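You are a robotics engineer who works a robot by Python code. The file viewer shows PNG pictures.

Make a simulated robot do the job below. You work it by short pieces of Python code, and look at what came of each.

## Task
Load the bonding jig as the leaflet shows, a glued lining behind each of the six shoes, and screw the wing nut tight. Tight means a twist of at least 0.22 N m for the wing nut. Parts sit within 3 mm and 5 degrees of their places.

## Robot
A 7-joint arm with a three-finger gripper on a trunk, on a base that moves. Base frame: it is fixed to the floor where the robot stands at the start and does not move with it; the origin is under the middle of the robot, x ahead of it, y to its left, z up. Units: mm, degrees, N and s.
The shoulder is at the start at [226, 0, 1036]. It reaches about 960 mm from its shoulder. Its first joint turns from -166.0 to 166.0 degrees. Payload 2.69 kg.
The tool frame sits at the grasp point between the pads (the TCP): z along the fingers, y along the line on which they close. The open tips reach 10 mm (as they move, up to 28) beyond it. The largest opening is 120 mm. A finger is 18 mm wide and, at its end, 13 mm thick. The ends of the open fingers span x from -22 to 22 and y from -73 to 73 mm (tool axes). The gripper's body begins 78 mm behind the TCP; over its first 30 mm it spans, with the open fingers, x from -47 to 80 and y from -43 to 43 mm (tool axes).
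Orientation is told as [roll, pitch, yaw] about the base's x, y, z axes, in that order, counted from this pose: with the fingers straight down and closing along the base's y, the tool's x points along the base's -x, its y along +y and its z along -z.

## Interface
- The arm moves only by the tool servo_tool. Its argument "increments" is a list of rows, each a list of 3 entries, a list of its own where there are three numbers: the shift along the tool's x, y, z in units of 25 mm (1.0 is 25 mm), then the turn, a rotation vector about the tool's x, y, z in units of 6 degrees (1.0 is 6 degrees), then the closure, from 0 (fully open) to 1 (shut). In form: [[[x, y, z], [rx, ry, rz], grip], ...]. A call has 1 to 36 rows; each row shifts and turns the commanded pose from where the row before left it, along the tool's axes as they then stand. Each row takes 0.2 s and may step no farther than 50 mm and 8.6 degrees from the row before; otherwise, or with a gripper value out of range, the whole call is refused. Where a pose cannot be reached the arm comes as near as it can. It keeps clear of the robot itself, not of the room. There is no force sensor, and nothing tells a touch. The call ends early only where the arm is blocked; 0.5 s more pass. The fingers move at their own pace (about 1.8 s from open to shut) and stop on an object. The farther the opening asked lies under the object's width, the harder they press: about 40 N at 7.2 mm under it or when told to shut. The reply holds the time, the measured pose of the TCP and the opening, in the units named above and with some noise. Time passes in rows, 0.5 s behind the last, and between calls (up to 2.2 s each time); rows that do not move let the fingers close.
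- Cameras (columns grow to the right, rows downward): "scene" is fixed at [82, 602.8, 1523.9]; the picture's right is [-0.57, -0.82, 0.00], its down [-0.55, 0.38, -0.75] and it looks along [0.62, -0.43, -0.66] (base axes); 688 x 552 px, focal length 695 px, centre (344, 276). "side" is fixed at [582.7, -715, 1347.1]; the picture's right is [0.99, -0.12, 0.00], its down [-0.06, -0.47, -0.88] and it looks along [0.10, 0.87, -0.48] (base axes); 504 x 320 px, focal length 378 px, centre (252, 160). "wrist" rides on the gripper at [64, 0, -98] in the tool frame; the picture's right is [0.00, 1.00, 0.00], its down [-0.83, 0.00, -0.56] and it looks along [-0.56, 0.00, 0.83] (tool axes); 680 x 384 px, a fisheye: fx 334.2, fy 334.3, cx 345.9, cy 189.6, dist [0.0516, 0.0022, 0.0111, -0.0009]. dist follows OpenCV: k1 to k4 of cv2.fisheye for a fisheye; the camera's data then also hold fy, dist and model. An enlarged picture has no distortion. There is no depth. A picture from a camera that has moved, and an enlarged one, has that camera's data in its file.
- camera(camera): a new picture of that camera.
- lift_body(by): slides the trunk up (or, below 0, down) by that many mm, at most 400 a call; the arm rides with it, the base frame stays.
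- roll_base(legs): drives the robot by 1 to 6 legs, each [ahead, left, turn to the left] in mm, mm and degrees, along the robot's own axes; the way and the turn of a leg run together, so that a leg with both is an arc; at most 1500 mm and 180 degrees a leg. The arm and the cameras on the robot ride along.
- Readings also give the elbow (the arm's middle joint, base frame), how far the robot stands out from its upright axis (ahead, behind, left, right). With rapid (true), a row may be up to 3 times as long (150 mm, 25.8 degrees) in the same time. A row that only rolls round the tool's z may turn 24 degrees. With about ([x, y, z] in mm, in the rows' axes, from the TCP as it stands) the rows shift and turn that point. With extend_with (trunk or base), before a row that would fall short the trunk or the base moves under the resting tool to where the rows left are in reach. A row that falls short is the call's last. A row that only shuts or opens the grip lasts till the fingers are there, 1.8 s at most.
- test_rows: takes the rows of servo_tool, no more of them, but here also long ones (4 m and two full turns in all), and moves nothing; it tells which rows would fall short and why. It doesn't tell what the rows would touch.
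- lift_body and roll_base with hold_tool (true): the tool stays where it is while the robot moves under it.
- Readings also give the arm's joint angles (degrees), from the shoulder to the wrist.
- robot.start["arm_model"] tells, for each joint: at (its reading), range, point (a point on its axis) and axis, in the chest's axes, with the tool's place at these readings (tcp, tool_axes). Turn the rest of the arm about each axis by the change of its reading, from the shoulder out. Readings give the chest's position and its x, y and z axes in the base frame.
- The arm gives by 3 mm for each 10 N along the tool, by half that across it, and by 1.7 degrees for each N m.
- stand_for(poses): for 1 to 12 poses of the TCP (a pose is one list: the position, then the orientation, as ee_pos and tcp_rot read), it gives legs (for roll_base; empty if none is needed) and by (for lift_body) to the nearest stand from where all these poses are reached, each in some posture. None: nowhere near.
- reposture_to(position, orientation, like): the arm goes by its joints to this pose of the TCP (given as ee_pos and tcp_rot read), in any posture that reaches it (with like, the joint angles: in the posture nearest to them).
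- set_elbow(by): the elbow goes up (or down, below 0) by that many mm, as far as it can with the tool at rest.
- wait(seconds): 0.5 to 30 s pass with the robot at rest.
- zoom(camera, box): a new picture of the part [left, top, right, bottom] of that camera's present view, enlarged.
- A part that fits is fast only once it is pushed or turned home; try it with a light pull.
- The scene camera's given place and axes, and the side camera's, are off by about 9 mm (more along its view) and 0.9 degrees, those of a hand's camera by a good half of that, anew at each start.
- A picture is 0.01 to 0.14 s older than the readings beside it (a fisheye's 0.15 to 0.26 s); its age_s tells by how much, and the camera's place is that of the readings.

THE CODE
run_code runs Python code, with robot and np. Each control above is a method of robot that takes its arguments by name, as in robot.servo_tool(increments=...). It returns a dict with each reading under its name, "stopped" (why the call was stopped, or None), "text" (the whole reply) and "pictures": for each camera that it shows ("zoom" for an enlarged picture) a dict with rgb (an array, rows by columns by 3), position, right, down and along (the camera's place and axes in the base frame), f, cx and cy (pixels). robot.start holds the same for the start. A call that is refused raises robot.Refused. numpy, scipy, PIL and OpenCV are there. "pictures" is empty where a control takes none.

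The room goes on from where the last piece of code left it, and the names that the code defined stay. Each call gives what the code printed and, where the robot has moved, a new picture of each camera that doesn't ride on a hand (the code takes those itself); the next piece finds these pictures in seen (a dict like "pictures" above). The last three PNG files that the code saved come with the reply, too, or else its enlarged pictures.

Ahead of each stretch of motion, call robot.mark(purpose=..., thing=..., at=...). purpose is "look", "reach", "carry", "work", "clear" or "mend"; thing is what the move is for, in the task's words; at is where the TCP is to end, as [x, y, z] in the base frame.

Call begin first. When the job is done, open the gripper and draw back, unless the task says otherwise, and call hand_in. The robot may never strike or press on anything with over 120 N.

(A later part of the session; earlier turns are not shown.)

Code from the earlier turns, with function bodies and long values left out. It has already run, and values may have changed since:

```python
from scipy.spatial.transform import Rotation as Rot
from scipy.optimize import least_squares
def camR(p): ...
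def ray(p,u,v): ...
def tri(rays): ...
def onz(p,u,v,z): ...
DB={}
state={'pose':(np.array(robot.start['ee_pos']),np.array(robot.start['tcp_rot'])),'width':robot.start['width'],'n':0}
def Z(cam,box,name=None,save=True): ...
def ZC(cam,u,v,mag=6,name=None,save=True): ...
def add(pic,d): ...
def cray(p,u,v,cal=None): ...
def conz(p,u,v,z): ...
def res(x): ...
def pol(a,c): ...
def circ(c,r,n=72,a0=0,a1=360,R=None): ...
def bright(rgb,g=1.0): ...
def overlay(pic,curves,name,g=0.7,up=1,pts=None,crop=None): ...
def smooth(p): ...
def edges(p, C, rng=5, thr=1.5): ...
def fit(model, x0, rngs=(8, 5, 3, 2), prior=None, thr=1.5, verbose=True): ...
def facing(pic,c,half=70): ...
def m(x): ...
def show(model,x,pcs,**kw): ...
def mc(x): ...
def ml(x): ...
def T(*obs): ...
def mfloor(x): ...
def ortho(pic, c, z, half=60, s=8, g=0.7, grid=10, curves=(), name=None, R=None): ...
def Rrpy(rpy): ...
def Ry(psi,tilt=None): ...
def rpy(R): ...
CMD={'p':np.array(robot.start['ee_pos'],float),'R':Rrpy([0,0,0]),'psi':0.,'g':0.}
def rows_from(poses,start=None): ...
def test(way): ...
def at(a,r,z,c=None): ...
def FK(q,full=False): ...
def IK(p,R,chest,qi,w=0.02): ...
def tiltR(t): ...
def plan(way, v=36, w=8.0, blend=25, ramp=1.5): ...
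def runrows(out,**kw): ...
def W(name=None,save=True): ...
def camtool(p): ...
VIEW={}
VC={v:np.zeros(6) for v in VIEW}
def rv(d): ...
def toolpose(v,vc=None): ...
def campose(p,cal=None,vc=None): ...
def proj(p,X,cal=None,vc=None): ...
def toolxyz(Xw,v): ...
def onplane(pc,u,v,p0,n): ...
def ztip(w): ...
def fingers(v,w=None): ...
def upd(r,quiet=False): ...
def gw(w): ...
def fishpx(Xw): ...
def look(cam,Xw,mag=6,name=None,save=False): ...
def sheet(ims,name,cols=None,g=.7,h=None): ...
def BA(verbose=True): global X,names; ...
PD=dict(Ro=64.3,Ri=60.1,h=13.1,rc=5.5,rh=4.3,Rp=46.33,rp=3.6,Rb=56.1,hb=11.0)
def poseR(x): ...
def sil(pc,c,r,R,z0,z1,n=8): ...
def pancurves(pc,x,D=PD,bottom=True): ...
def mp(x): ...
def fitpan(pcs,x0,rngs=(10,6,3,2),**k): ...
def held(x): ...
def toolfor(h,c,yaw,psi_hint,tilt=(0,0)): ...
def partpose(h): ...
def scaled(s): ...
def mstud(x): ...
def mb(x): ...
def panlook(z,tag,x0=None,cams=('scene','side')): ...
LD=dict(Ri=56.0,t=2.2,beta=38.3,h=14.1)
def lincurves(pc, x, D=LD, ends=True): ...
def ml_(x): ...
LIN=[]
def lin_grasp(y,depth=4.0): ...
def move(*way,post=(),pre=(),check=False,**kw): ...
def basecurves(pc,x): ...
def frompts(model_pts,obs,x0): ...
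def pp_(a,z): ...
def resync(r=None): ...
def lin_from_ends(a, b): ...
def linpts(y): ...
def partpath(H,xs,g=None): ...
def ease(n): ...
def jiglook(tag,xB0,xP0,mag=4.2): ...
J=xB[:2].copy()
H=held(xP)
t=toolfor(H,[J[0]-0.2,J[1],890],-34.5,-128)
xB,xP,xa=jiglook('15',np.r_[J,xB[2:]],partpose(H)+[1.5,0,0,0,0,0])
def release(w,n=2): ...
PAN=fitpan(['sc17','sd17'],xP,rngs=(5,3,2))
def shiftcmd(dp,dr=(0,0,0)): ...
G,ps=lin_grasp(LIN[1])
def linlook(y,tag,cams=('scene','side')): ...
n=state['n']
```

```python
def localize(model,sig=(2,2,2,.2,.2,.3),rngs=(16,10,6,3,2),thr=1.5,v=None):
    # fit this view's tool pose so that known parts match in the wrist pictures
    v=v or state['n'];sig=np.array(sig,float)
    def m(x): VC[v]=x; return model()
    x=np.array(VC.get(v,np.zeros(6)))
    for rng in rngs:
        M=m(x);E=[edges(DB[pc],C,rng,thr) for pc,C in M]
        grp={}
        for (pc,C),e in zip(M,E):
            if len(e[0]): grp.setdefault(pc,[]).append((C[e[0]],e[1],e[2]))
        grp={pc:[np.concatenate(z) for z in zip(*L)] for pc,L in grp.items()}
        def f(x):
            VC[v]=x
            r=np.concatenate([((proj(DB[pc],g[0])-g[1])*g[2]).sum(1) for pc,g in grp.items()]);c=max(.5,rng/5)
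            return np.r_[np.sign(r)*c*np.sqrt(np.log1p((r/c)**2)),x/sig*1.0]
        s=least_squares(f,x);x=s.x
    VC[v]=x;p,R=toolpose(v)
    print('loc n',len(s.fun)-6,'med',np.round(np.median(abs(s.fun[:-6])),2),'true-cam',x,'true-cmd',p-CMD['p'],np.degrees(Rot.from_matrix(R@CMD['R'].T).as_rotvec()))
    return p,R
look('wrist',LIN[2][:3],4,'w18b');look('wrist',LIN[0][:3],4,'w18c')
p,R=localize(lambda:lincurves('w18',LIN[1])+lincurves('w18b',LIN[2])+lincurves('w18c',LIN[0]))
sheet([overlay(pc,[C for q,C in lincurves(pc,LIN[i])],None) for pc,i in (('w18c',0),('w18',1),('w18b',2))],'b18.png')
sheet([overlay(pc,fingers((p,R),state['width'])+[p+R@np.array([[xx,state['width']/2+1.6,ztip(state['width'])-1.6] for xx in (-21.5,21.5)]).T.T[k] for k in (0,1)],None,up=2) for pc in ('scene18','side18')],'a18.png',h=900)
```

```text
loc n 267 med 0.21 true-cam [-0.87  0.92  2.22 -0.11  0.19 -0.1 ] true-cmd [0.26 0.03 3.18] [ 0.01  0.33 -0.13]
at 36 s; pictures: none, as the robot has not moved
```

View /workdir/runs/start0/a18.png

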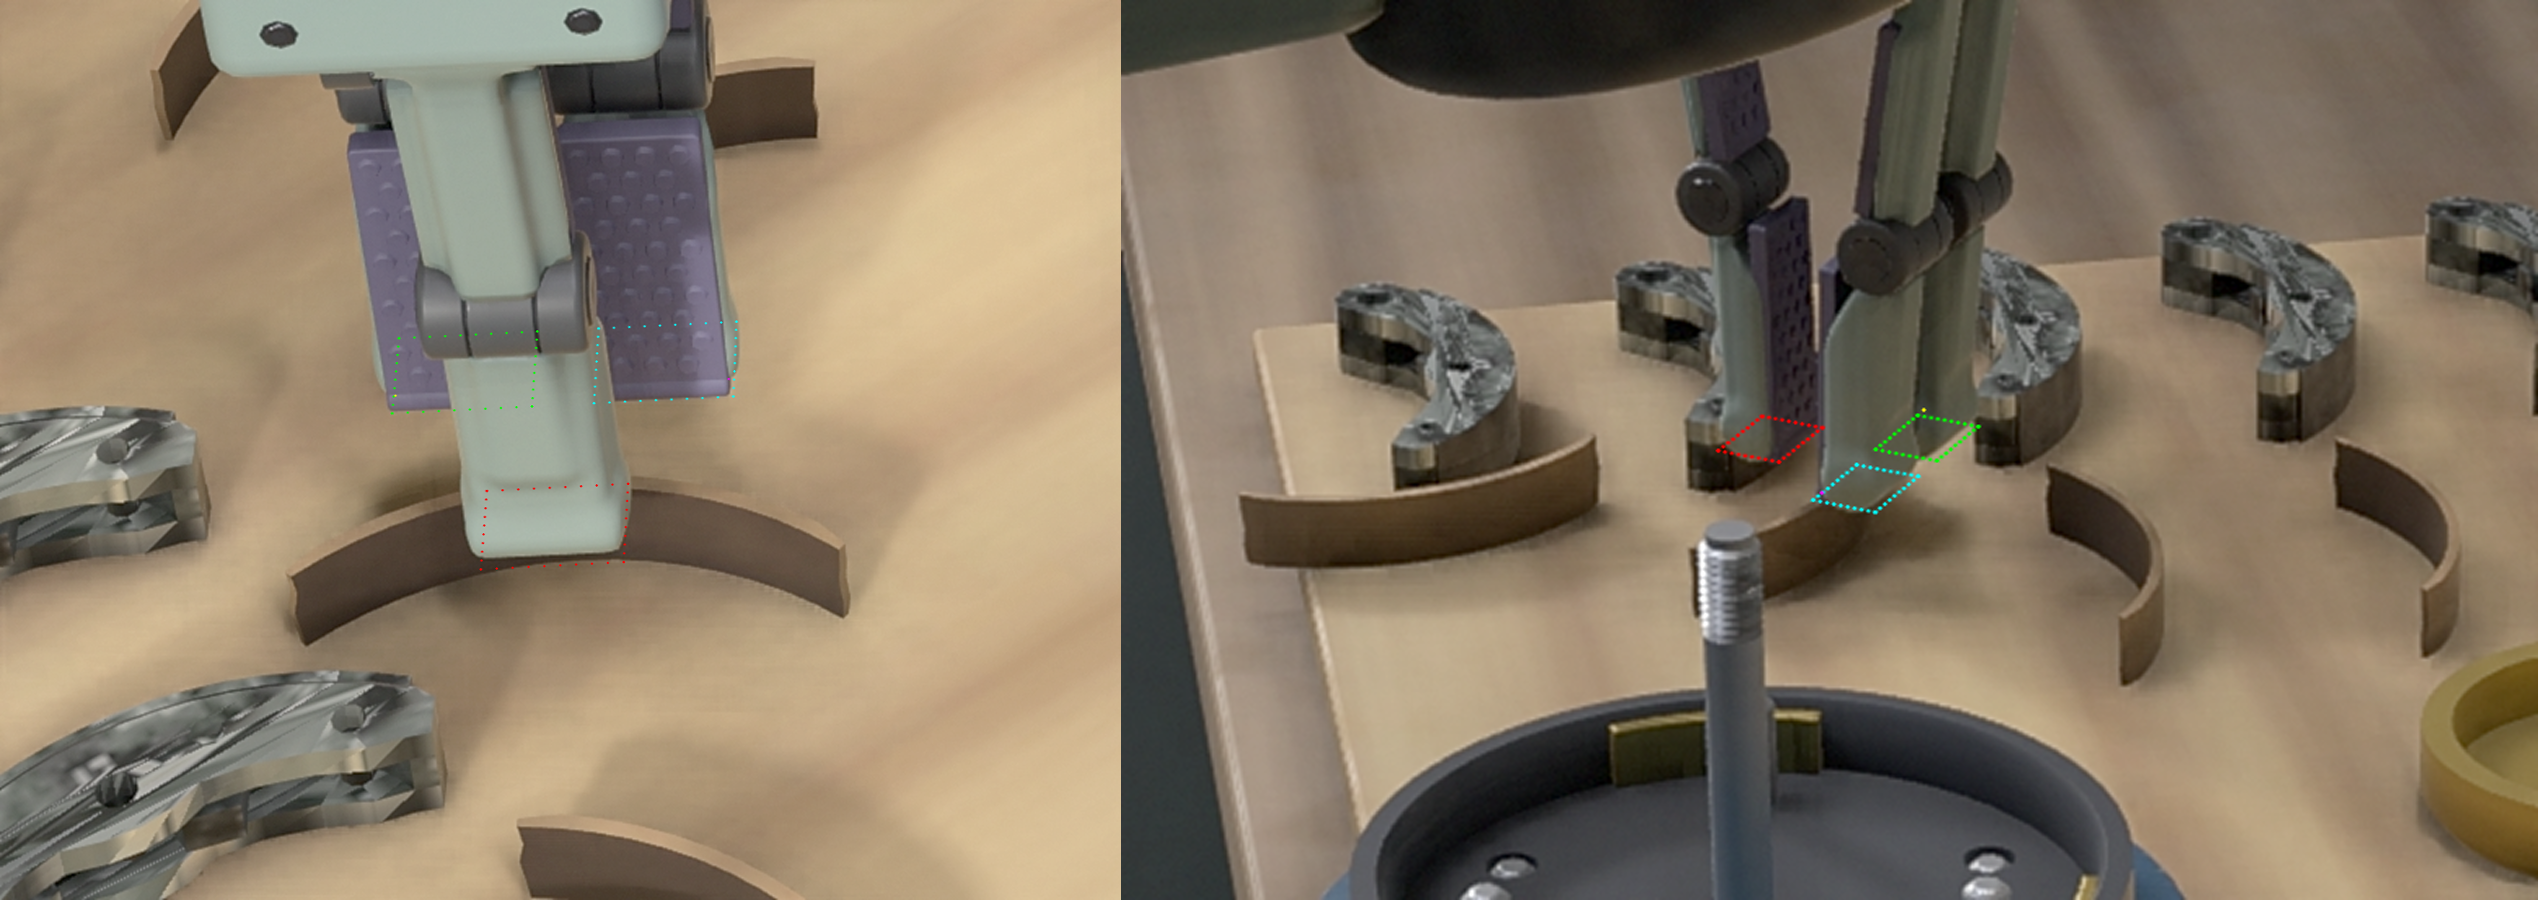

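View /workdir/runs/start0/b18.png

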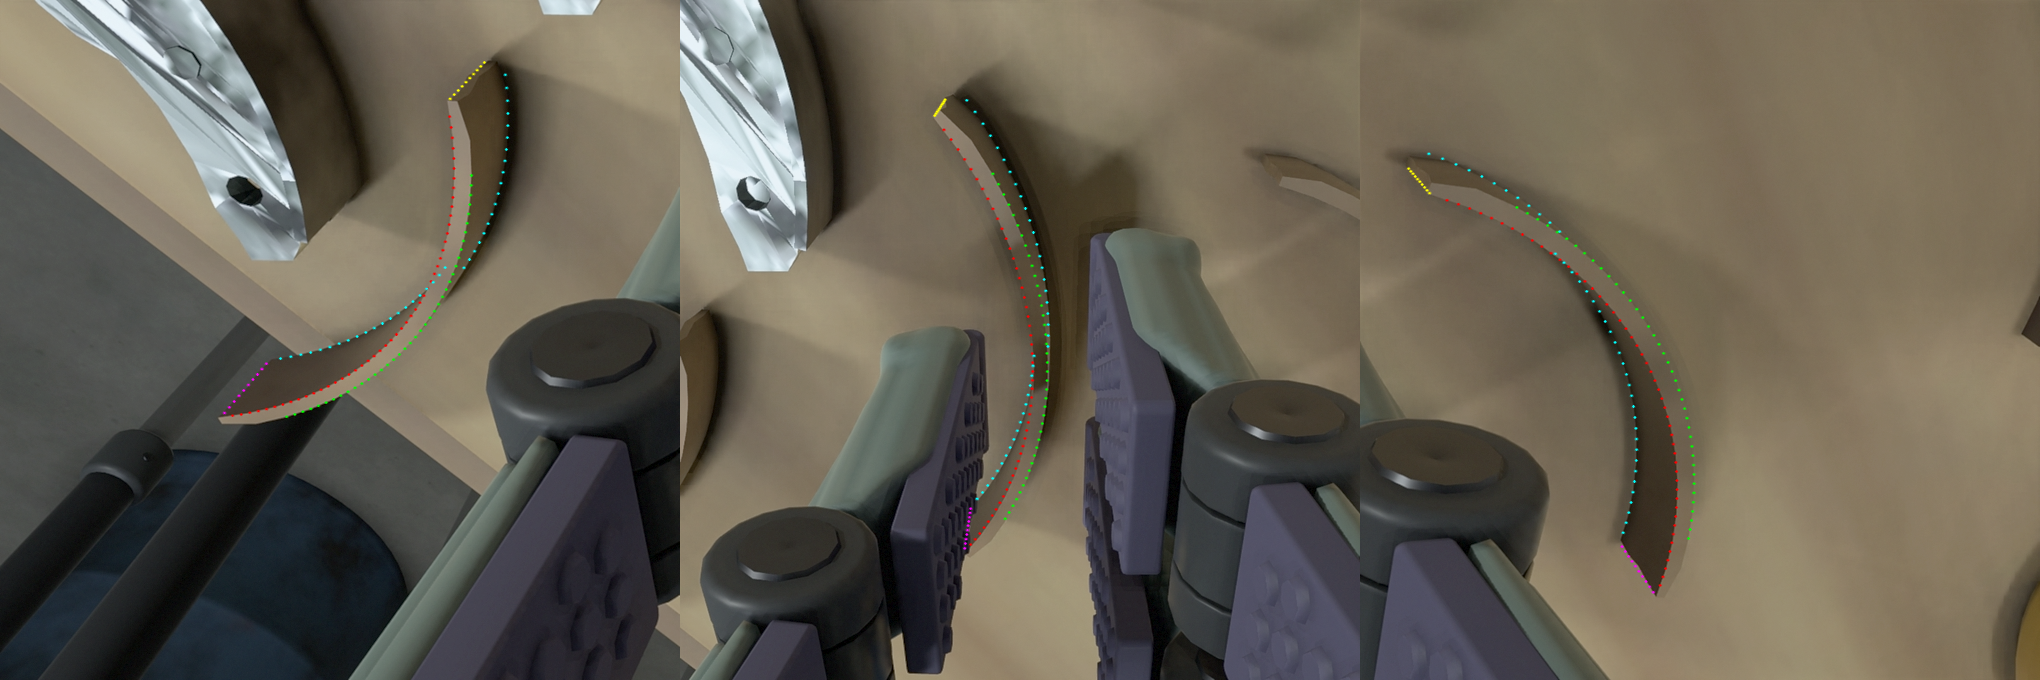

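```python
def goto_true(p,psi,tilt=(0,0)):
    # command that brings the measured tool (this view) to the pose p, psi
    tp,tR=toolpose(state['n']);R=Ry(psi,tiltR(tilt))@tR.T@CMD['R']
    s=least_squares(lambda y:np.degrees(Rot.from_matrix(Ry(y[0],tiltR(y[1:]))@R.T).as_rotvec()),[psi,0,0])
    return dict(p=CMD['p']+np.array(p)-tp,psi=s.x[0],tilt=s.x[1:])
move(goto_true(G,ps),v=6,post=[gw(14),1.0])
print(state['width'])
robot.mark(purpose='carry',thing='first lining into the first pan',at=list(map(float,at(32.5,56.5,890,PAN[:2]))))
assert state['width']<5
move(dict(dp=[0,0,22],v=12))
y=LIN[1]+[0,0,22,0,0,0];linlook(y,'20')
sheet(['w20'],'b20.png');sheet(['scene20','side20'],'a20.png',h=700)
```

```text
v 19 t 37.9 pos [631.78 404.92 867.13] w 2.9 | cam-cmd [ 2.1  -0.55  1.21] [0.18 0.12 0.14] ee-cmd [ 1.53 -0.06  1.09] | q [ 22. 103. -88. 112. -78.  86.  30.] 
2.9
v 20 t 39.2 pos [632.23 404.56 889.67] w 2.9 | cam-cmd [ 2.55 -0.9   1.76] [0.14 0.14 0.12] ee-cmd [1.63 0.74 2.09] | q [ 22. 104. -86. 112. -75.  88.  29.]
at 39 s; pictures: scene, side, b20.png, a20.png
```

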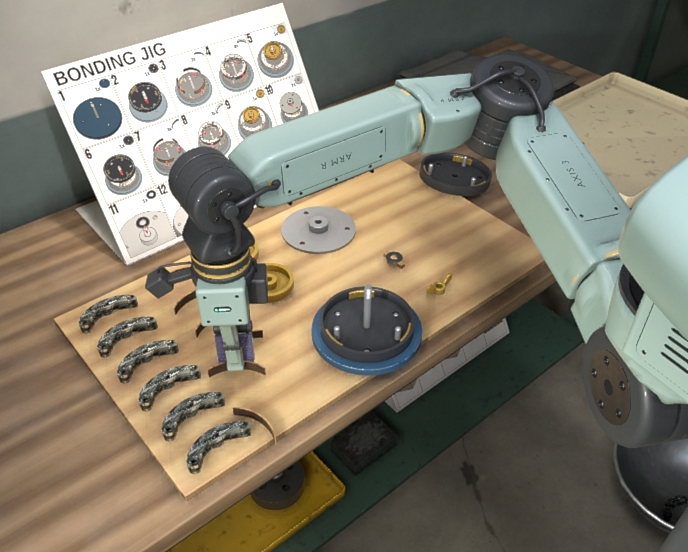

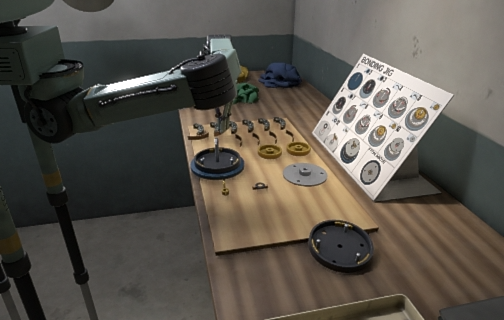

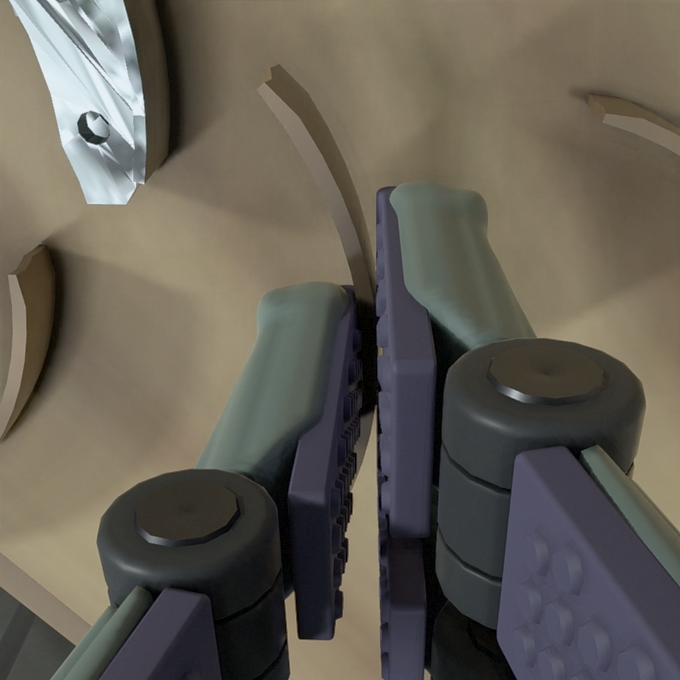

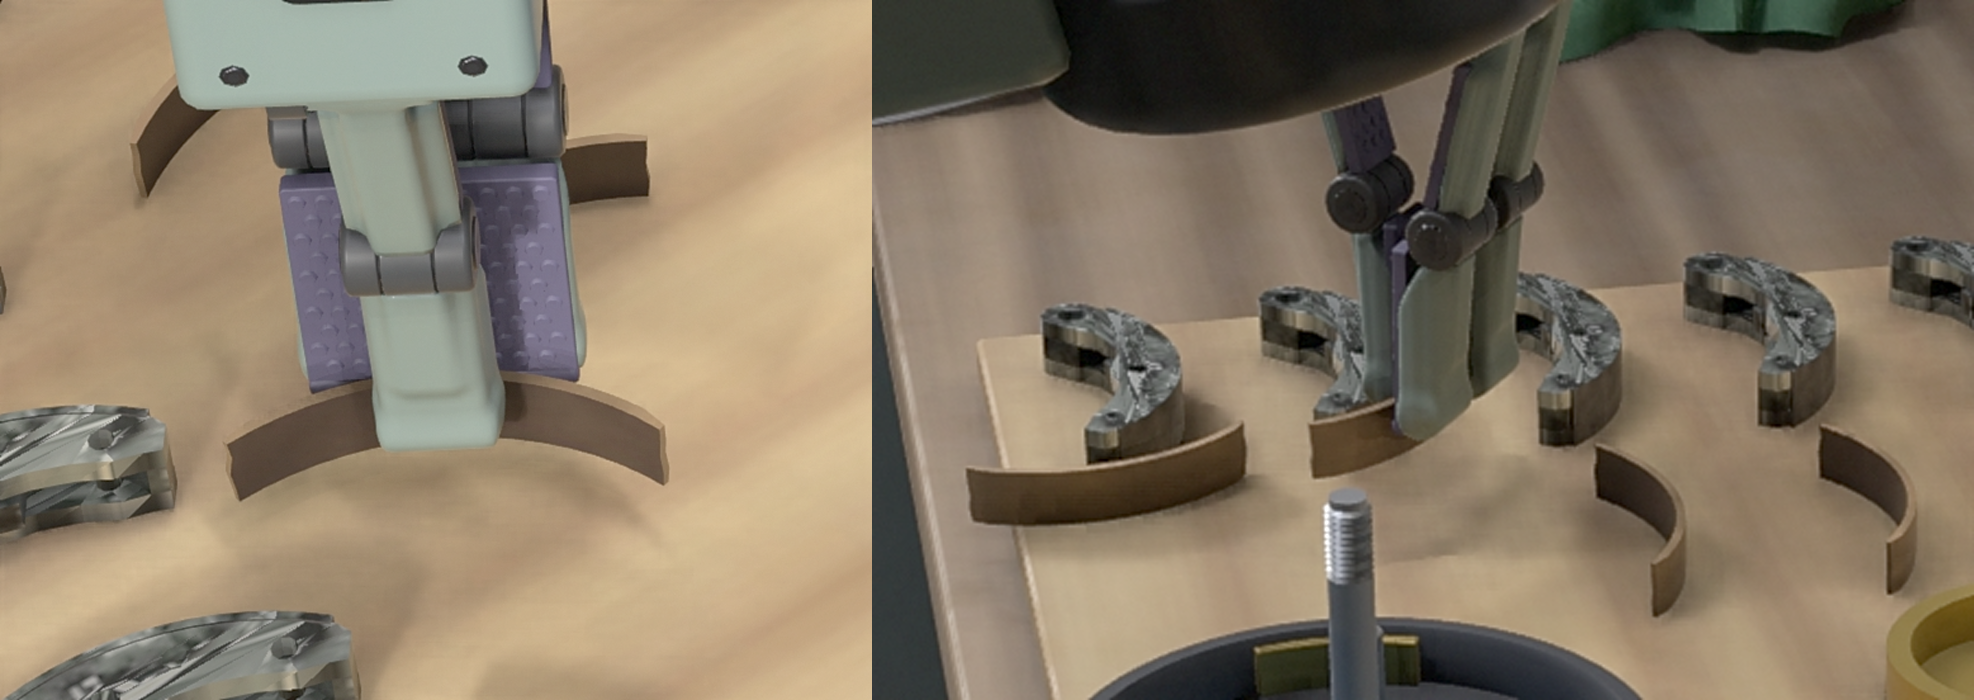

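```python
look('wrist',LIN[2][:3],4,'w20b');look('wrist',LIN[0][:3],4,'w20c')
p,R=localize(lambda:lincurves('w20b',LIN[2])+lincurves('w20c',LIN[0]))
yf=fit(lambda y:lincurves('scene20',y)+lincurves('side20',y),y,rngs=(10,6,3,2),thr=2)
def intool(x,v=None):
    p,R=toolpose(v or state['n']);return R.T@(np.array(x[:3])-p),R.T@poseR(x)
RL=Ry(-90).T  # part x (outward) along tool y
def showh(h): print('in tool',h[0],np.degrees(Rot.from_matrix(h[1]@RL.T).as_rotvec()))
showh(intool(yf))
yw=fit(lambda y:lincurves('w20',y)+lincurves('scene20',y)+lincurves('side20',y),yf,rngs=(6,3,2),thr=2);showh(intool(yw))
overlay('w20',[C for q,C in lincurves('w20',yf)]+fingers(state['n'],2.9),'b20b.png')
sheet([overlay(pc,[C for q,C in lincurves(pc,yf)],None,up=2) for pc in ('scene20','side20')],'a20b.png',h=700)
def mfl(x): return [(pc,circ(PAN[:3],x[0],120)) for pc in ('w17','sc17')]
```

```text
loc n 124 med 0.19 true-cam [-0.52  1.68  0.72  0.05  0.01  0.35] true-cmd [2.04 0.78 2.48] [0.19 0.15 0.47]
fit n 128 med 0.1 [629.16 404.71 869.28 -31.27  -0.17   0.98]
in tool [-2.67 -1.5  21.1 ] [ 0.83 -0.88  2.03]
fit n 170 med 0.21 [629.68 404.78 868.86 -31.9   -0.89   1.62]
in tool [-2.36 -1.08 21.52] [ 1.01 -1.84  2.65]
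at 39 s; pictures: b20b.png, a20b.png
```

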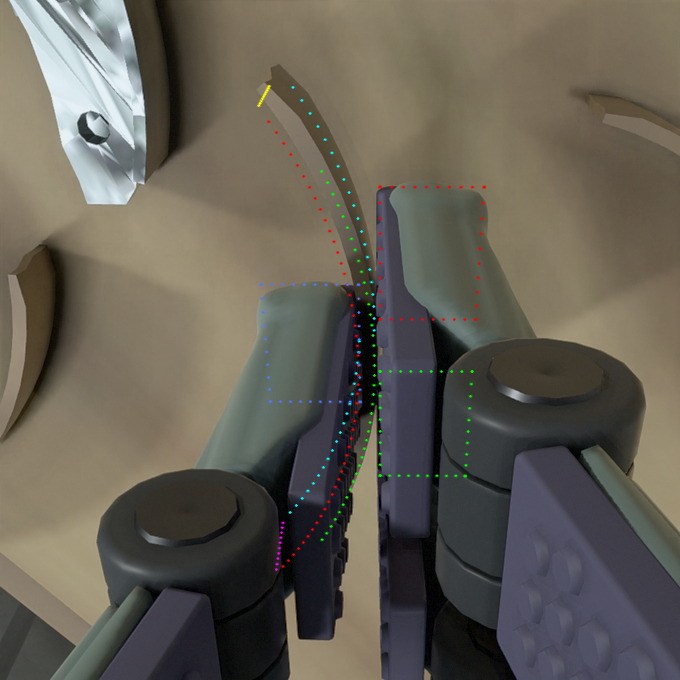

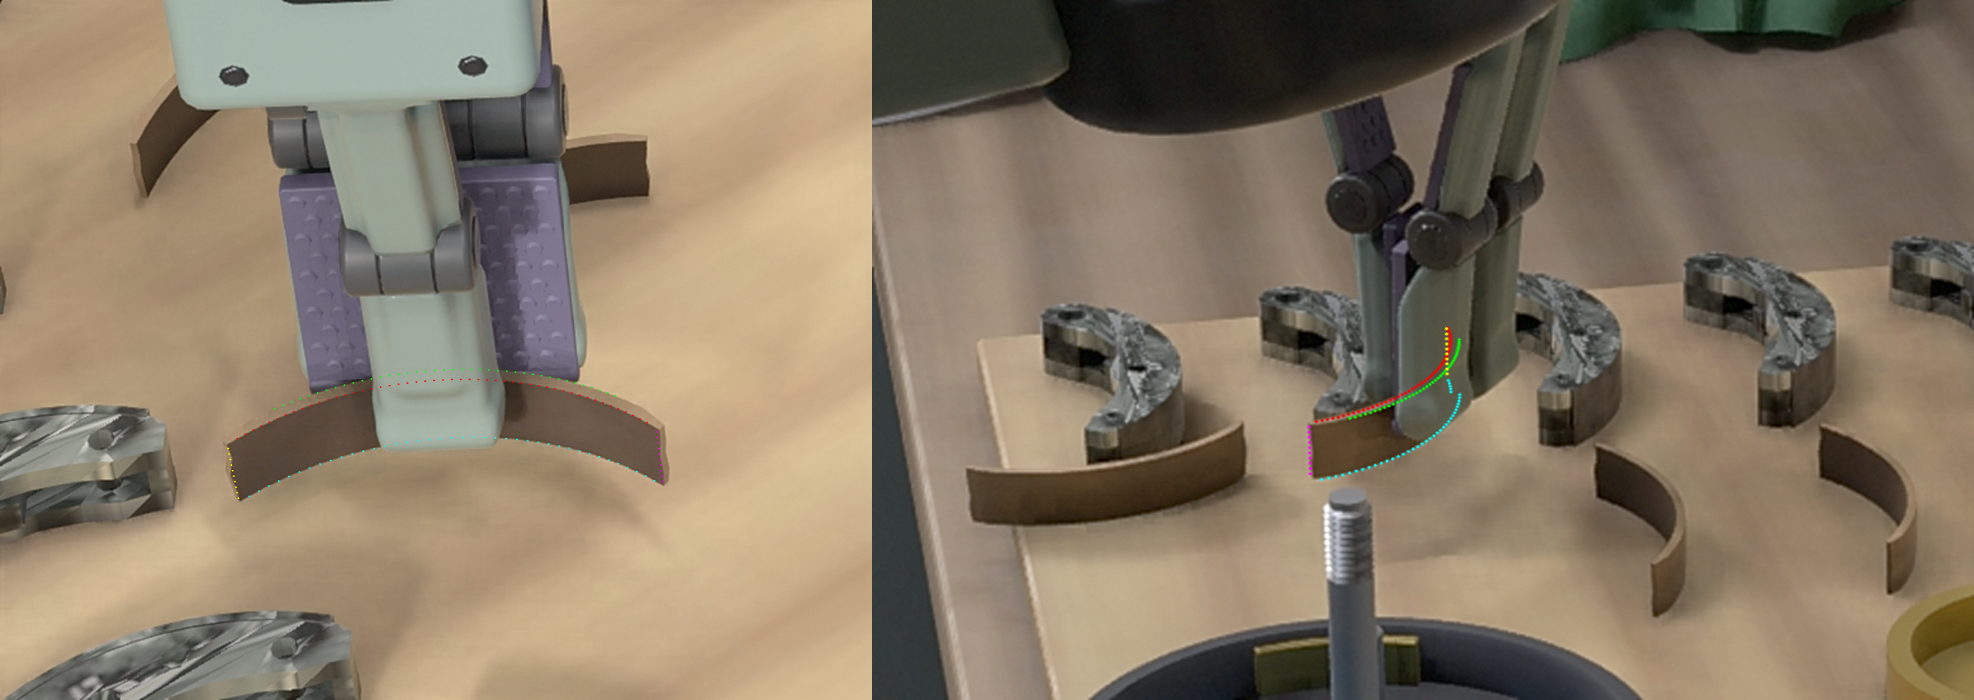

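```python
HL=(np.array([-1.2,-0.8,21.7]),rv([0,0,1.3])@RL)
def lin_target(g,dz,r=56.0,P=None):
    P=PAN if P is None else P
    return np.r_[at(g,r,P[2]+LD['h']+dz,P[:2]),g,0,0]
def tool_of(h,x,psi_hint):
    t=toolfor(h,x[:3],x[3],psi_hint,tilt=x[4:6]);return t
g=PAN[3]+120-53
t=tool_of(HL,lin_target(g,17,55.2),g-90);print(g,t)
move(dict(dp=[0,-6,25],psi=-114,b=25),dict(t,p=t['p']+[2,25,26],b=25),dict(t,p=t['p']+[0,0,9],b=5),dict(t,v=7),check=True)
def jigwrist(tag,P=None):
    P=PAN if P is None else P
    look('wrist',np.r_[P[:2],P[2]+4],2.6,'wp'+tag);look('wrist',CMD['p']+[0,0,-30]+CMD['R'][:,0]*10,3.2,'wt'+tag)
    return localize(lambda:pancurves('wp'+tag,P)+pancurves('wt'+tag,P),sig=(2,2,2,.25,.25,.4),rngs=(24,14,8,4,2),thr=1.2)
p,R=jigwrist('21')
def partnow(h):
    p,R=toolpose(state['n']);Q=R@h[1];y0=np.degrees(np.arctan2(Q[1,0],Q[0,0]))
    s=least_squares(lambda y:np.degrees(Rot.from_matrix(poseR([0,0,0,*y])@Q.T).as_rotvec()),[y0,0,0]);return np.r_[p+R@h[0],s.x]
y=partnow(HL);print(y)
look('scene',y[:3],6,'scene21');look('side',y[:3],6,'side21')
sheet([overlay(pc,[C for q,C in pancurves(pc,PAN)+lincurves(pc,y)],None) for pc in ('wp21','wt21')],'b21.png')
sheet([overlay(pc,[C for q,C in lincurves(pc,y)],None,up=2) for pc in ('scene21','side21')],'a21.png',h=700)
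```

```text
32.626067485948525 {'p': array([652.4 , 253.32, 903.13]), 'psi': np.float64(-56.07393251405147), 'tilt': array([0., 0.])}
v 21 t 42.0 pos [653.63 253.7  905.39] w 2.9 | cam-cmd [1.23 0.37 2.26] [0.16 0.43 0.05] ee-cmd [ 2.   -0.82  1.27] | q [ 45.  99. -79. 119. -76.  95. -49.] 
loc n 263 med 0.15 true-cam [ 0.07 -0.59  0.7  -0.04  0.24 -0.28] true-cmd [ 1.3  -0.22  2.96] [ 0.12  0.67 -0.22]
[653.45 251.71 884.39  32.4    0.12   0.67]
at 42 s; pictures: scene, side, b21.png, a21.png
```

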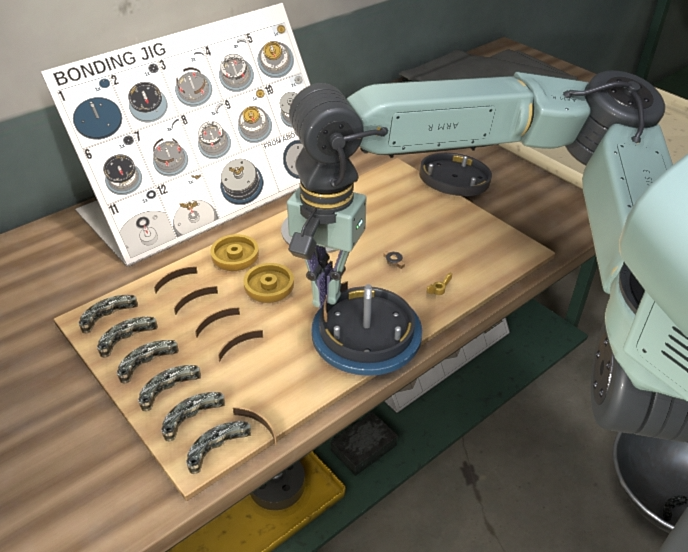

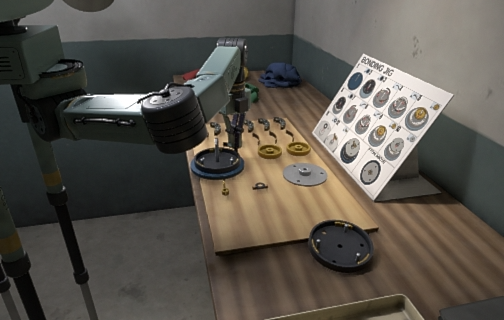

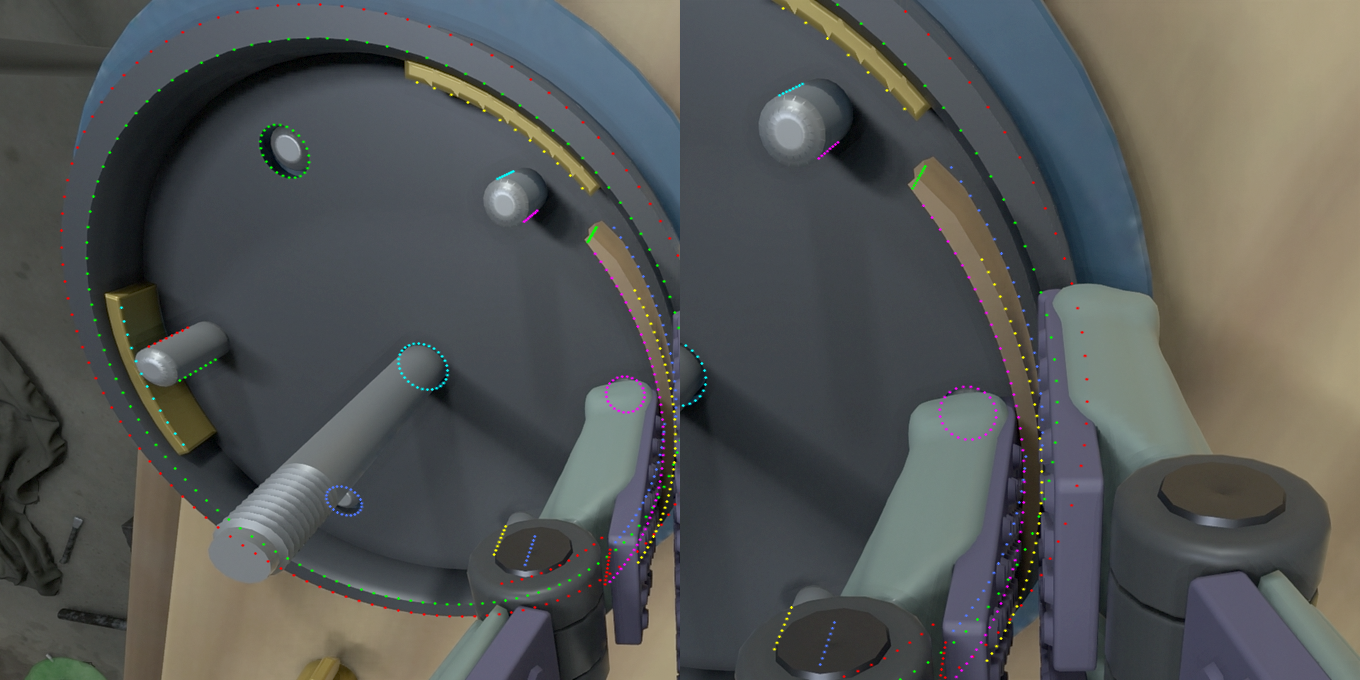

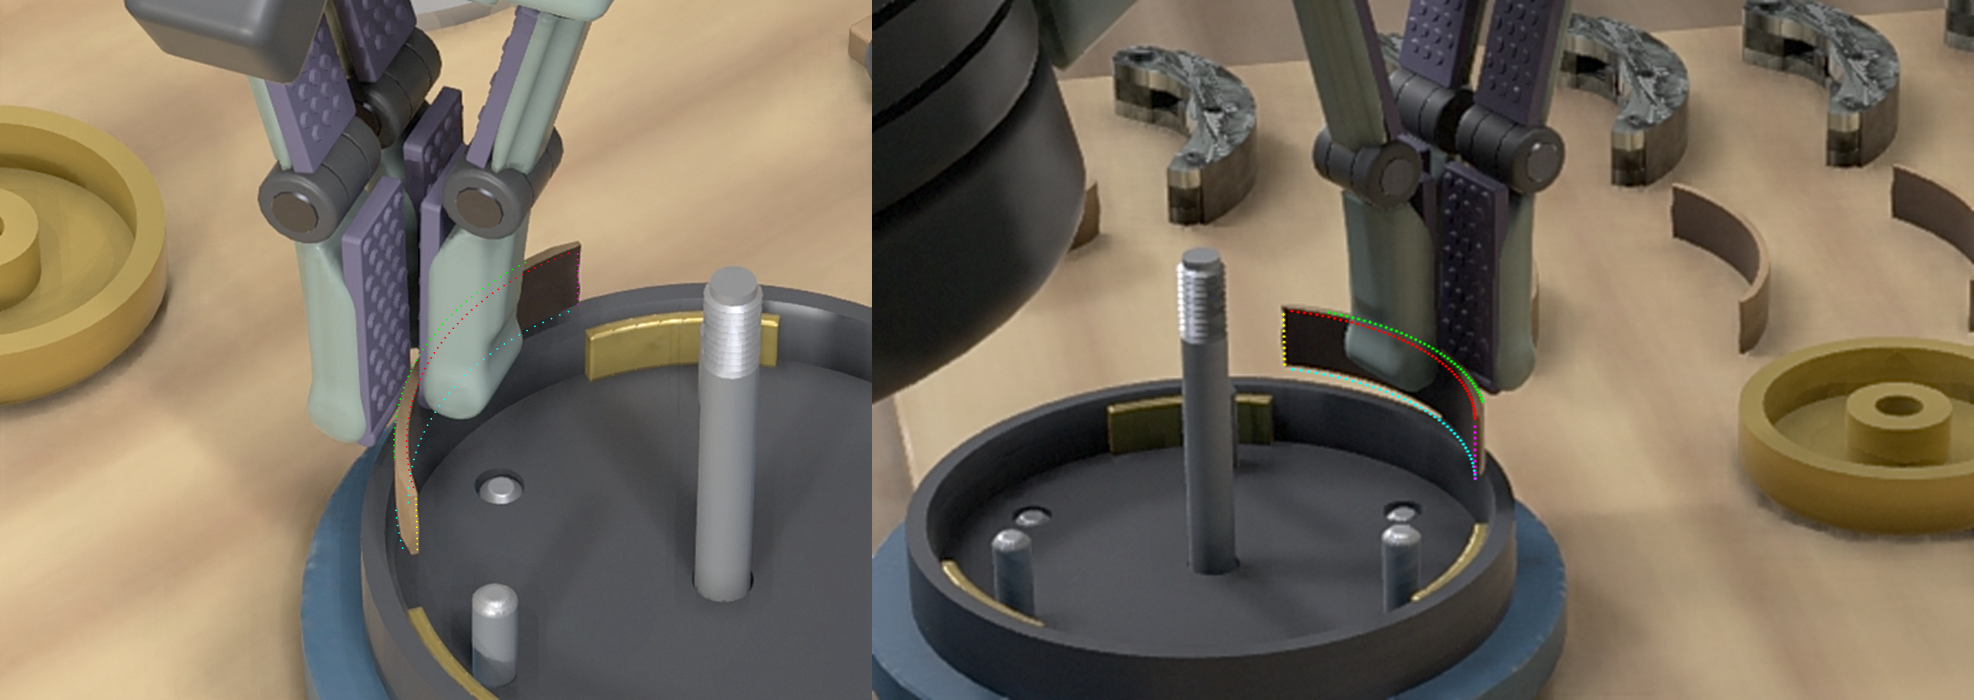

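```python
shiftcmd([0.8,0,2.9],[0.05,0.45,-0.15])
xw=fit(lambda x:[('wp21',circ(PAN[:3],x[0],60,125,200)),('wp21',circ(PAN[:3],x[0],40,-120,-70))],[58.5],rngs=(6,3,2),thr=0.6)
def polar(y,P=None):
    P=PAN if P is None else P
    R=poseR(y);c=np.array(y[:3])-R[:,0]*LD['Ri'];E=circ(c,LD['Ri'],3,-LD['beta'],LD['beta'],R=R);d=E[:,:2]-P[:2]
    print('lining inner r (cw end, mid, ccw end)',np.hypot(*d.T),'angle',np.round(np.degrees(np.arctan2(d[1,1],d[1,0])),1),'bottom above floor',E[:,2]-LD['h']-P[2],'tilt',y[4:6])
y2=fit(lambda y:lincurves('scene21',y)+lincurves('side21',y)+lincurves('wt21',y),y,rngs=(5,3,2),thr=2);polar(y2);showh(intool(y2))
HL=intool(y2)
def place_true(h,x): 
    t=tool_of(h,x,CMD['psi']);return goto_true(t['p'],t['psi'],t['tilt'])
dzL=PD['h']+1.0-(HL[0][2]+LD['h']-ztip(2.9));print('drop',dzL)
t1=place_true(HL,lin_target(g,15,55.3));t2=place_true(HL,lin_target(g,dzL+1.5,55.5));t3=place_true(HL,lin_target(g,dzL,56.1))
move(dict(t1,b=2),dict(t2,b=1),dict(t3,v=2),v=5)
p,R=jigwrist('22');y=partnow(HL);polar(y)
look('scene',y[:3],6,'scene22');look('side',y[:3],6,'side22')
print('tips above rim',p[2]-ztip(2.9)-PAN[2]-PD['h'])
sheet([overlay(pc,[C for q,C in lincurves(pc,y)],None) for pc in ('wt22',)],'b22.png')
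sheet([overlay(pc,[C for q,C in lincurves(pc,y)],None,up=2) for pc in ('scene22','side22')],'a22.png',h=700)
```

```text
fit n 66 med 0.24 [58.73]
fit n 202 med 0.37 [653.27 251.74 885.22  32.18  -0.35   0.41]
lining inner r (cw end, mid, ccw end) [55.81 55.85 55.62] angle 32.0 bottom above floor [20.95 20.79 20.86] tilt [-0.35  0.41]
in tool [-1.07 -0.95 20.87] [ 0.04 -0.53  1.52]
drop 5.25007998524992
v 22 t 43.2 pos [654.39 254.1  889.84] w 2.9 | cam-cmd [ 1.44  0.27 -0.66] [-0.14 -0.33  0.11] ee-cmd [ 0.95 -0.03 -0.6 ] | q [ 46.  98. -80. 120. -79.  94. -49.] 
loc n 158 med 0.22 true-cam [-1.13 -1.73  1.54  0.28  0.09 -0.11] true-cmd [ 0.32 -1.46  0.88] [ 0.14 -0.24 -0.  ]
lining inner r (cw end, mid, ccw end) [56.08 55.44 54.72] angle 31.6 bottom above floor [6.09 6.07 5.87] tilt [ 0.07 -0.46]
tips above rim 1.8333012863724374
at 43 s; pictures: scene, side, b22.png, a22.png
```

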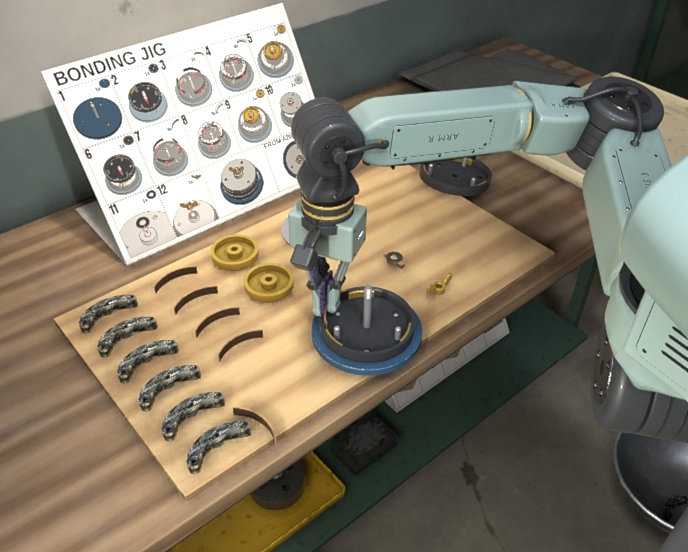

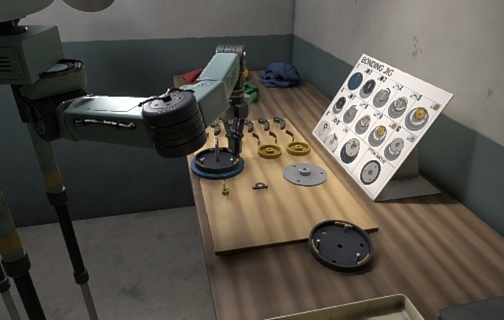

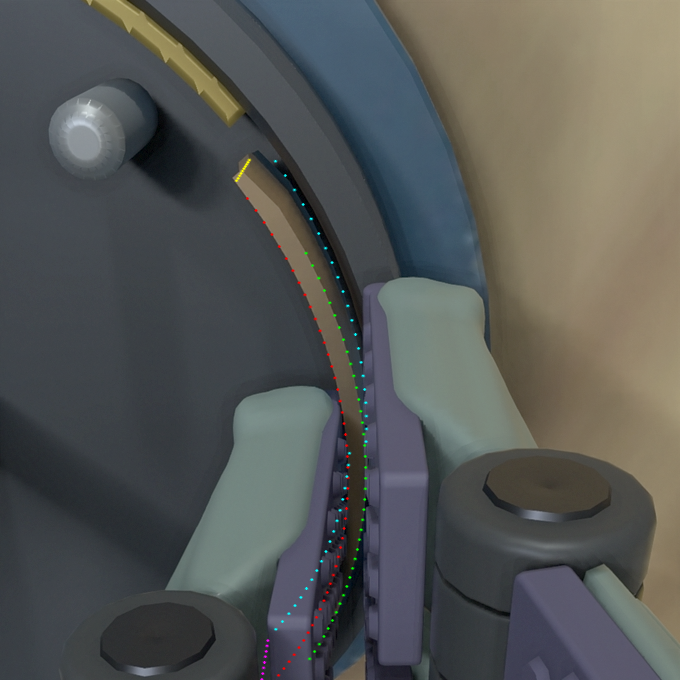

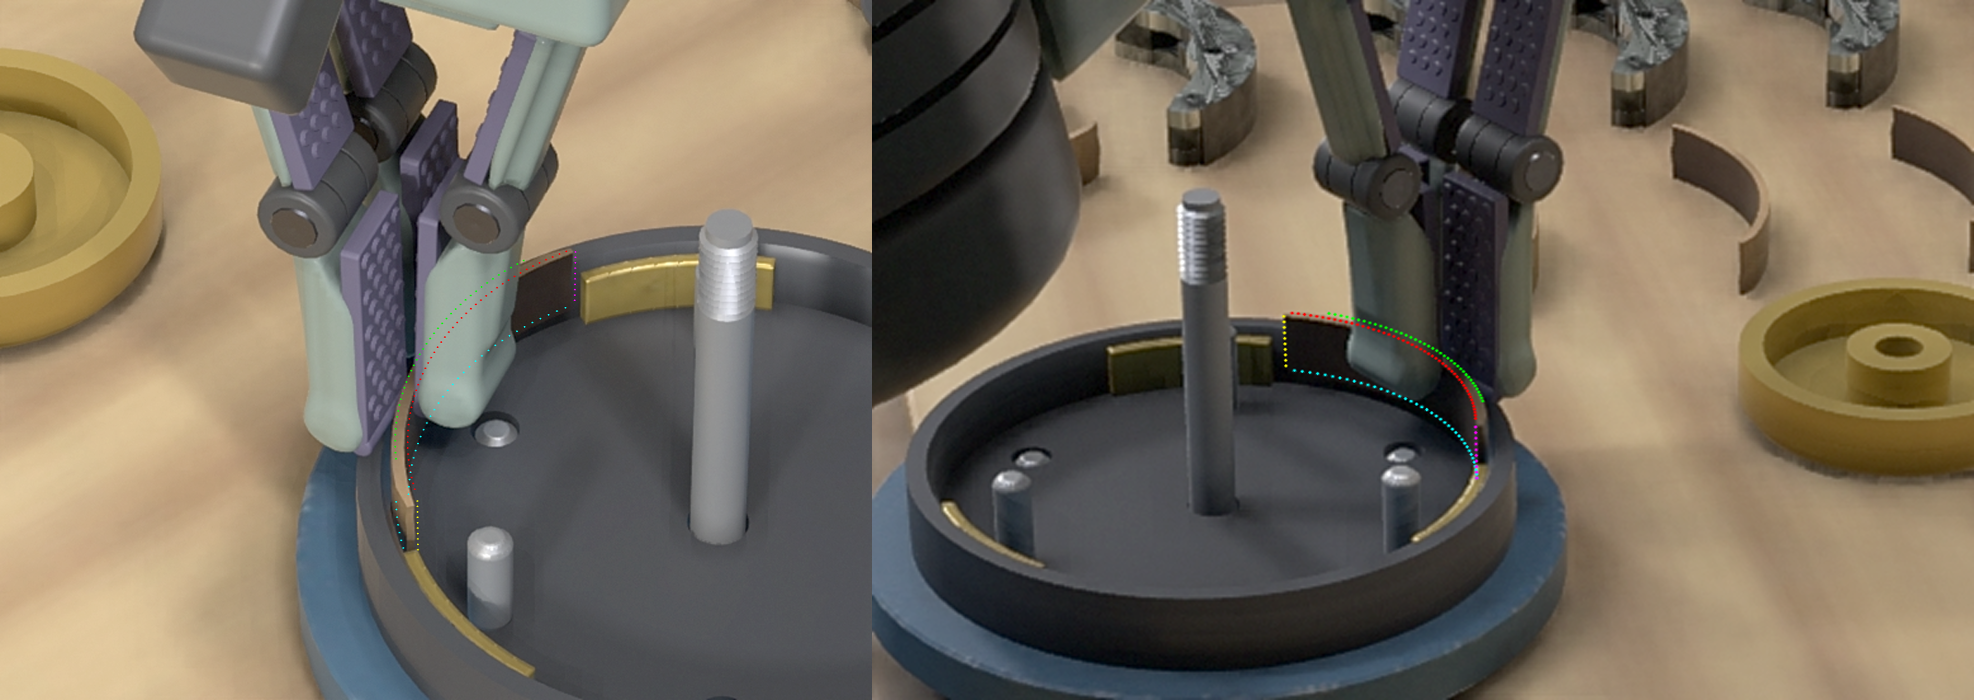

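```python
def occluded(p,C):
    v=p['view']
    if v not in VIEW: return np.zeros(len(C),bool)
    tp,tR=toolpose(v);o=(campose(p)[0]-tp)@tR;Q=(C-tp)@tR;w=p['width']/2;zt=ztip(p['width']);B=[]
    for x0,x1,s in ((-10,10,-1),(3,23,1),(-23,-3,1)):
        for y0,y1,z0,z1 in ((w+.3,w+14.5,zt-50,zt+.3),(w+4,w+22,zt-60,zt-42),(min(w+2,18),max(w+21,38),-90,zt-56)):
            ys=sorted((s*y0,s*y1));B.append(([x0,ys[0],z0],[x1,ys[1],z1]))
    if p['cam']!='wrist': B+=[([-47,-43,-200],[47,43,-78]),([45,-20,-125],[95,20,-78])]
    d=Q-o;d[np.abs(d)<1e-9]=1e-9;occ=np.zeros(len(C),bool)
    for lo,hi in B:
        t1=(np.array(lo)-o)/d;t2=(np.array(hi)-o)/d;a=np.minimum(t1,t2).max(1);b=np.maximum(t1,t2).min(1)
        occ|=(a<b)&(a<0.995)&(b>0)
    return occ
_edges0=edges
def edges(p,C,rng=5,thr=1.5):
    i,q,n,s=_edges0(p,C,rng,thr);o,R=campose(p)
    ok=~occluded(p,C[i])&(((C[i]-o)@R[:,2])>10) if len(i) else np.zeros(0,bool)
    return i[ok],q[ok],n[ok],s[ok]
def predict(off=np.zeros(3),dr=np.zeros(3)):
    v=state['n'];p,R=VIEW[v];VC[v]=np.r_[CMD['p']+off-p,np.degrees(Rot.from_matrix(rv(dr)@CMD['R']@R.T).as_rotvec())]
predict()
p,R=localize(lambda:pancurves('wp22',PAN)+pancurves('wt22',PAN),sig=(2,2,2,.25,.25,.4),rngs=(12,8,4,2),thr=1.2)
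y=partnow(HL);polar(y);print('tips above rim',p[2]-ztip(2.9)-PAN[2]-PD['h'])
y2=fit(lambda y:lincurves('scene22',y)+lincurves('side22',y),y,rngs=(5,3,2),thr=2);polar(y2)
sheet([overlay(pc,[C for q,C in pancurves(pc,PAN)+lincurves(pc,y)],None) for pc in ('wp22','wt22')],'b22b.png')
```

```text
loc n 178 med 0.13 true-cam [-1.08 -1.7   1.09  0.01  0.27 -0.17] true-cmd [ 0.37 -1.43  0.43] [-0.12 -0.06 -0.06]
lining inner r (cw end, mid, ccw end) [56.03 55.39 54.69] angle 31.5 bottom above floor [5.79 5.63 5.41] tilt [-0.19 -0.28]
tips above rim 1.3841582658964793
fit n 120 med 0.19 [653.42 251.72 869.18  32.71  -0.05  -0.44]
lining inner r (cw end, mid, ccw end) [56.28 55.97 55.34] angle 31.9 bottom above floor [4.85 4.75 4.51] tilt [-0.05 -0.44]
at 43 s; pictures: b22b.png
```

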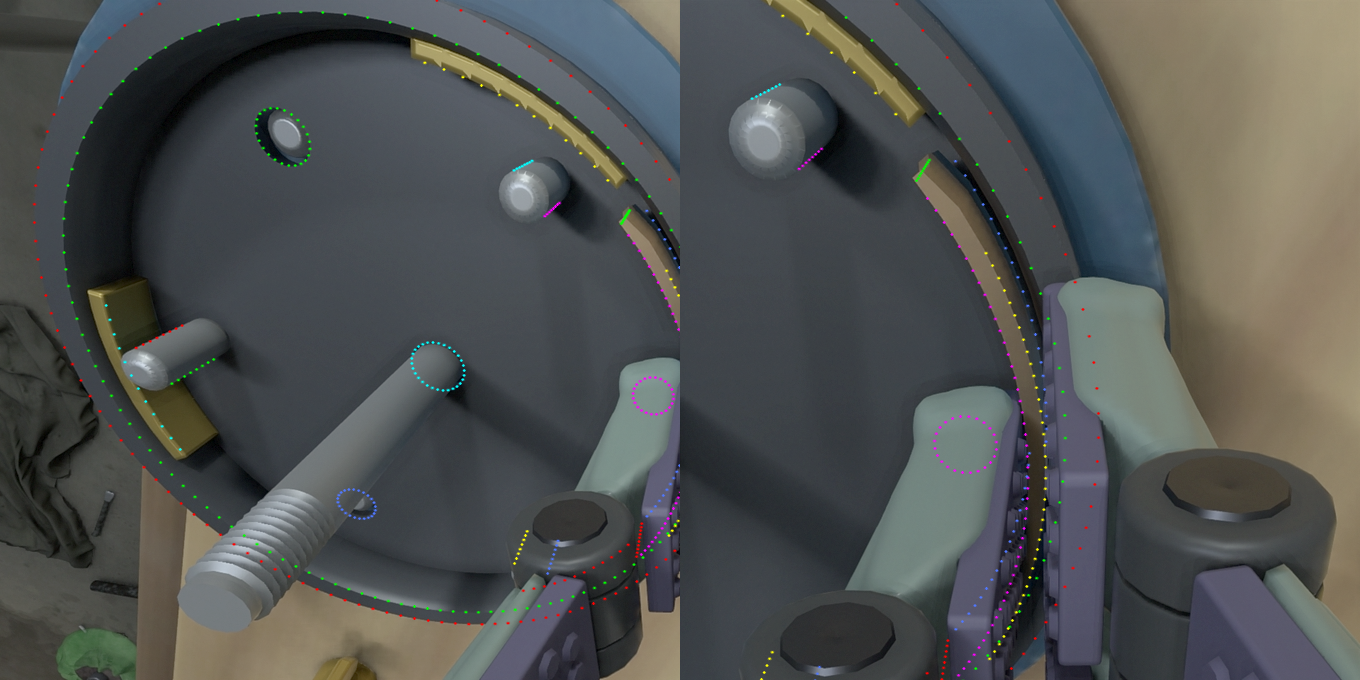

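```python
def rt(g,r,t,z=0): a=np.radians(g);return np.array([r*np.cos(a)-t*np.sin(a),r*np.sin(a)+t*np.cos(a),z])
move(dict(dp=rt(g,0.8,1.1,-0.2),v=2),post=[1.0,gw(9)])
assert state['width']>7.5
robot.mark(purpose='clear',thing='first lining',at=list(map(float,CMD['p']+[0,0,22])))
move(dict(dp=[0,0,22],v=14))
def placedlook(tag,P=None,mag=5.5):
    P=PAN if P is None else P
    look('scene',np.r_[P[:2],P[2]+8],mag,'scene'+tag);look('side',np.r_[P[:2],P[2]+8],6,'side'+tag)
predict();p,R=jigwrist('24');placedlook('24')
y=lin_target(g,0,56.2)
y2=fit(lambda y:sum([lincurves(pc,[*y,0,0]) for pc in ('scene24','side24','wt24')],[]),y[:4],rngs=(8,5,3,2),thr=1.5);y2=np.r_[y2,0,0];polar(y2)
sheet([overlay(pc,[C for q,C in lincurves(pc,y2)],None) for pc in ('wp24','wt24')],'b24.png')
sheet([overlay(pc,[C for q,C in lincurves(pc,y2)],None,up=2) for pc in ('scene24','side24')],'a24.png',h=700)
```

```text
v 23 t 44.4 pos [653.99 253.96 889.96] w 7.4 | cam-cmd [ 0.96 -1.23 -0.34] [ 0.32 -0.69  0.08] ee-cmd [ 1.37 -1.29 -0.5 ] | q [ 46.  98. -80. 120. -79.  94. -48.] 
Traceback (most recent call last):
  File "code57", line 4, in <module>
    assert state['width']>7.5
           ^^^^^^^^^^^^^^^^^^
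AssertionError
at 44 s; pictures: scene, side
```

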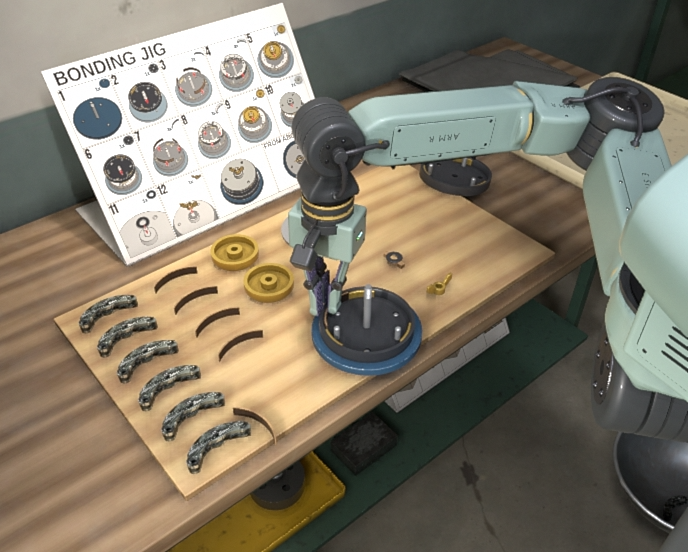

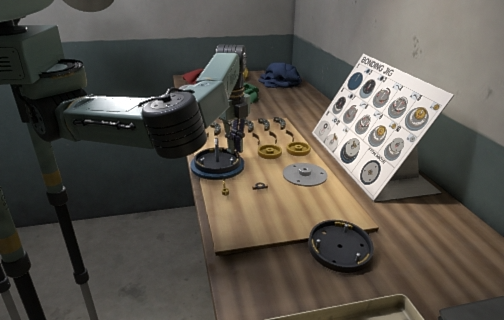

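```python
def placedlook(tag,P=None,mag=5.5):
    P=PAN if P is None else P
    look('scene',np.r_[P[:2],P[2]+8],mag,'scene'+tag);look('side',np.r_[P[:2],P[2]+8],6,'side'+tag)
predict();p,R=jigwrist('23');placedlook('23')
print('tips above rim',p[2]-ztip(7.4)-PAN[2]-PD['h'])
y=lin_target(g,0,56.2)
y2=fit(lambda y:sum([lincurves(pc,y) for pc in ('scene23','side23','wt23')],[]),y,rngs=(8,5,3,2),thr=1.5);polar(y2)
sheet([overlay(pc,[C for q,C in lincurves(pc,y2)],None) for pc in ('wp23','wt23')],'b23.png')
sheet([overlay(pc,[C for q,C in lincurves(pc,y2)],None,up=2) for pc in ('scene23','side23')],'a23.png',h=700)
```

```text
loc n 187 med 0.12 true-cam [ 0.35  0.18  0.06 -0.07  0.26 -0.27] true-cmd [ 1.31 -1.05 -0.28] [ 0.25 -0.44 -0.19]
tips above rim -0.062398746986270126
fit n 185 med 0.19 [652.69 251.61 864.79  32.76   0.71  -0.39]
lining inner r (cw end, mid, ccw end) [55.6  55.29 54.96] angle 32.2 bottom above floor [-0.02  0.36  0.45] tilt [ 0.71 -0.39]
at 44 s; pictures: b23.png, a23.png
```

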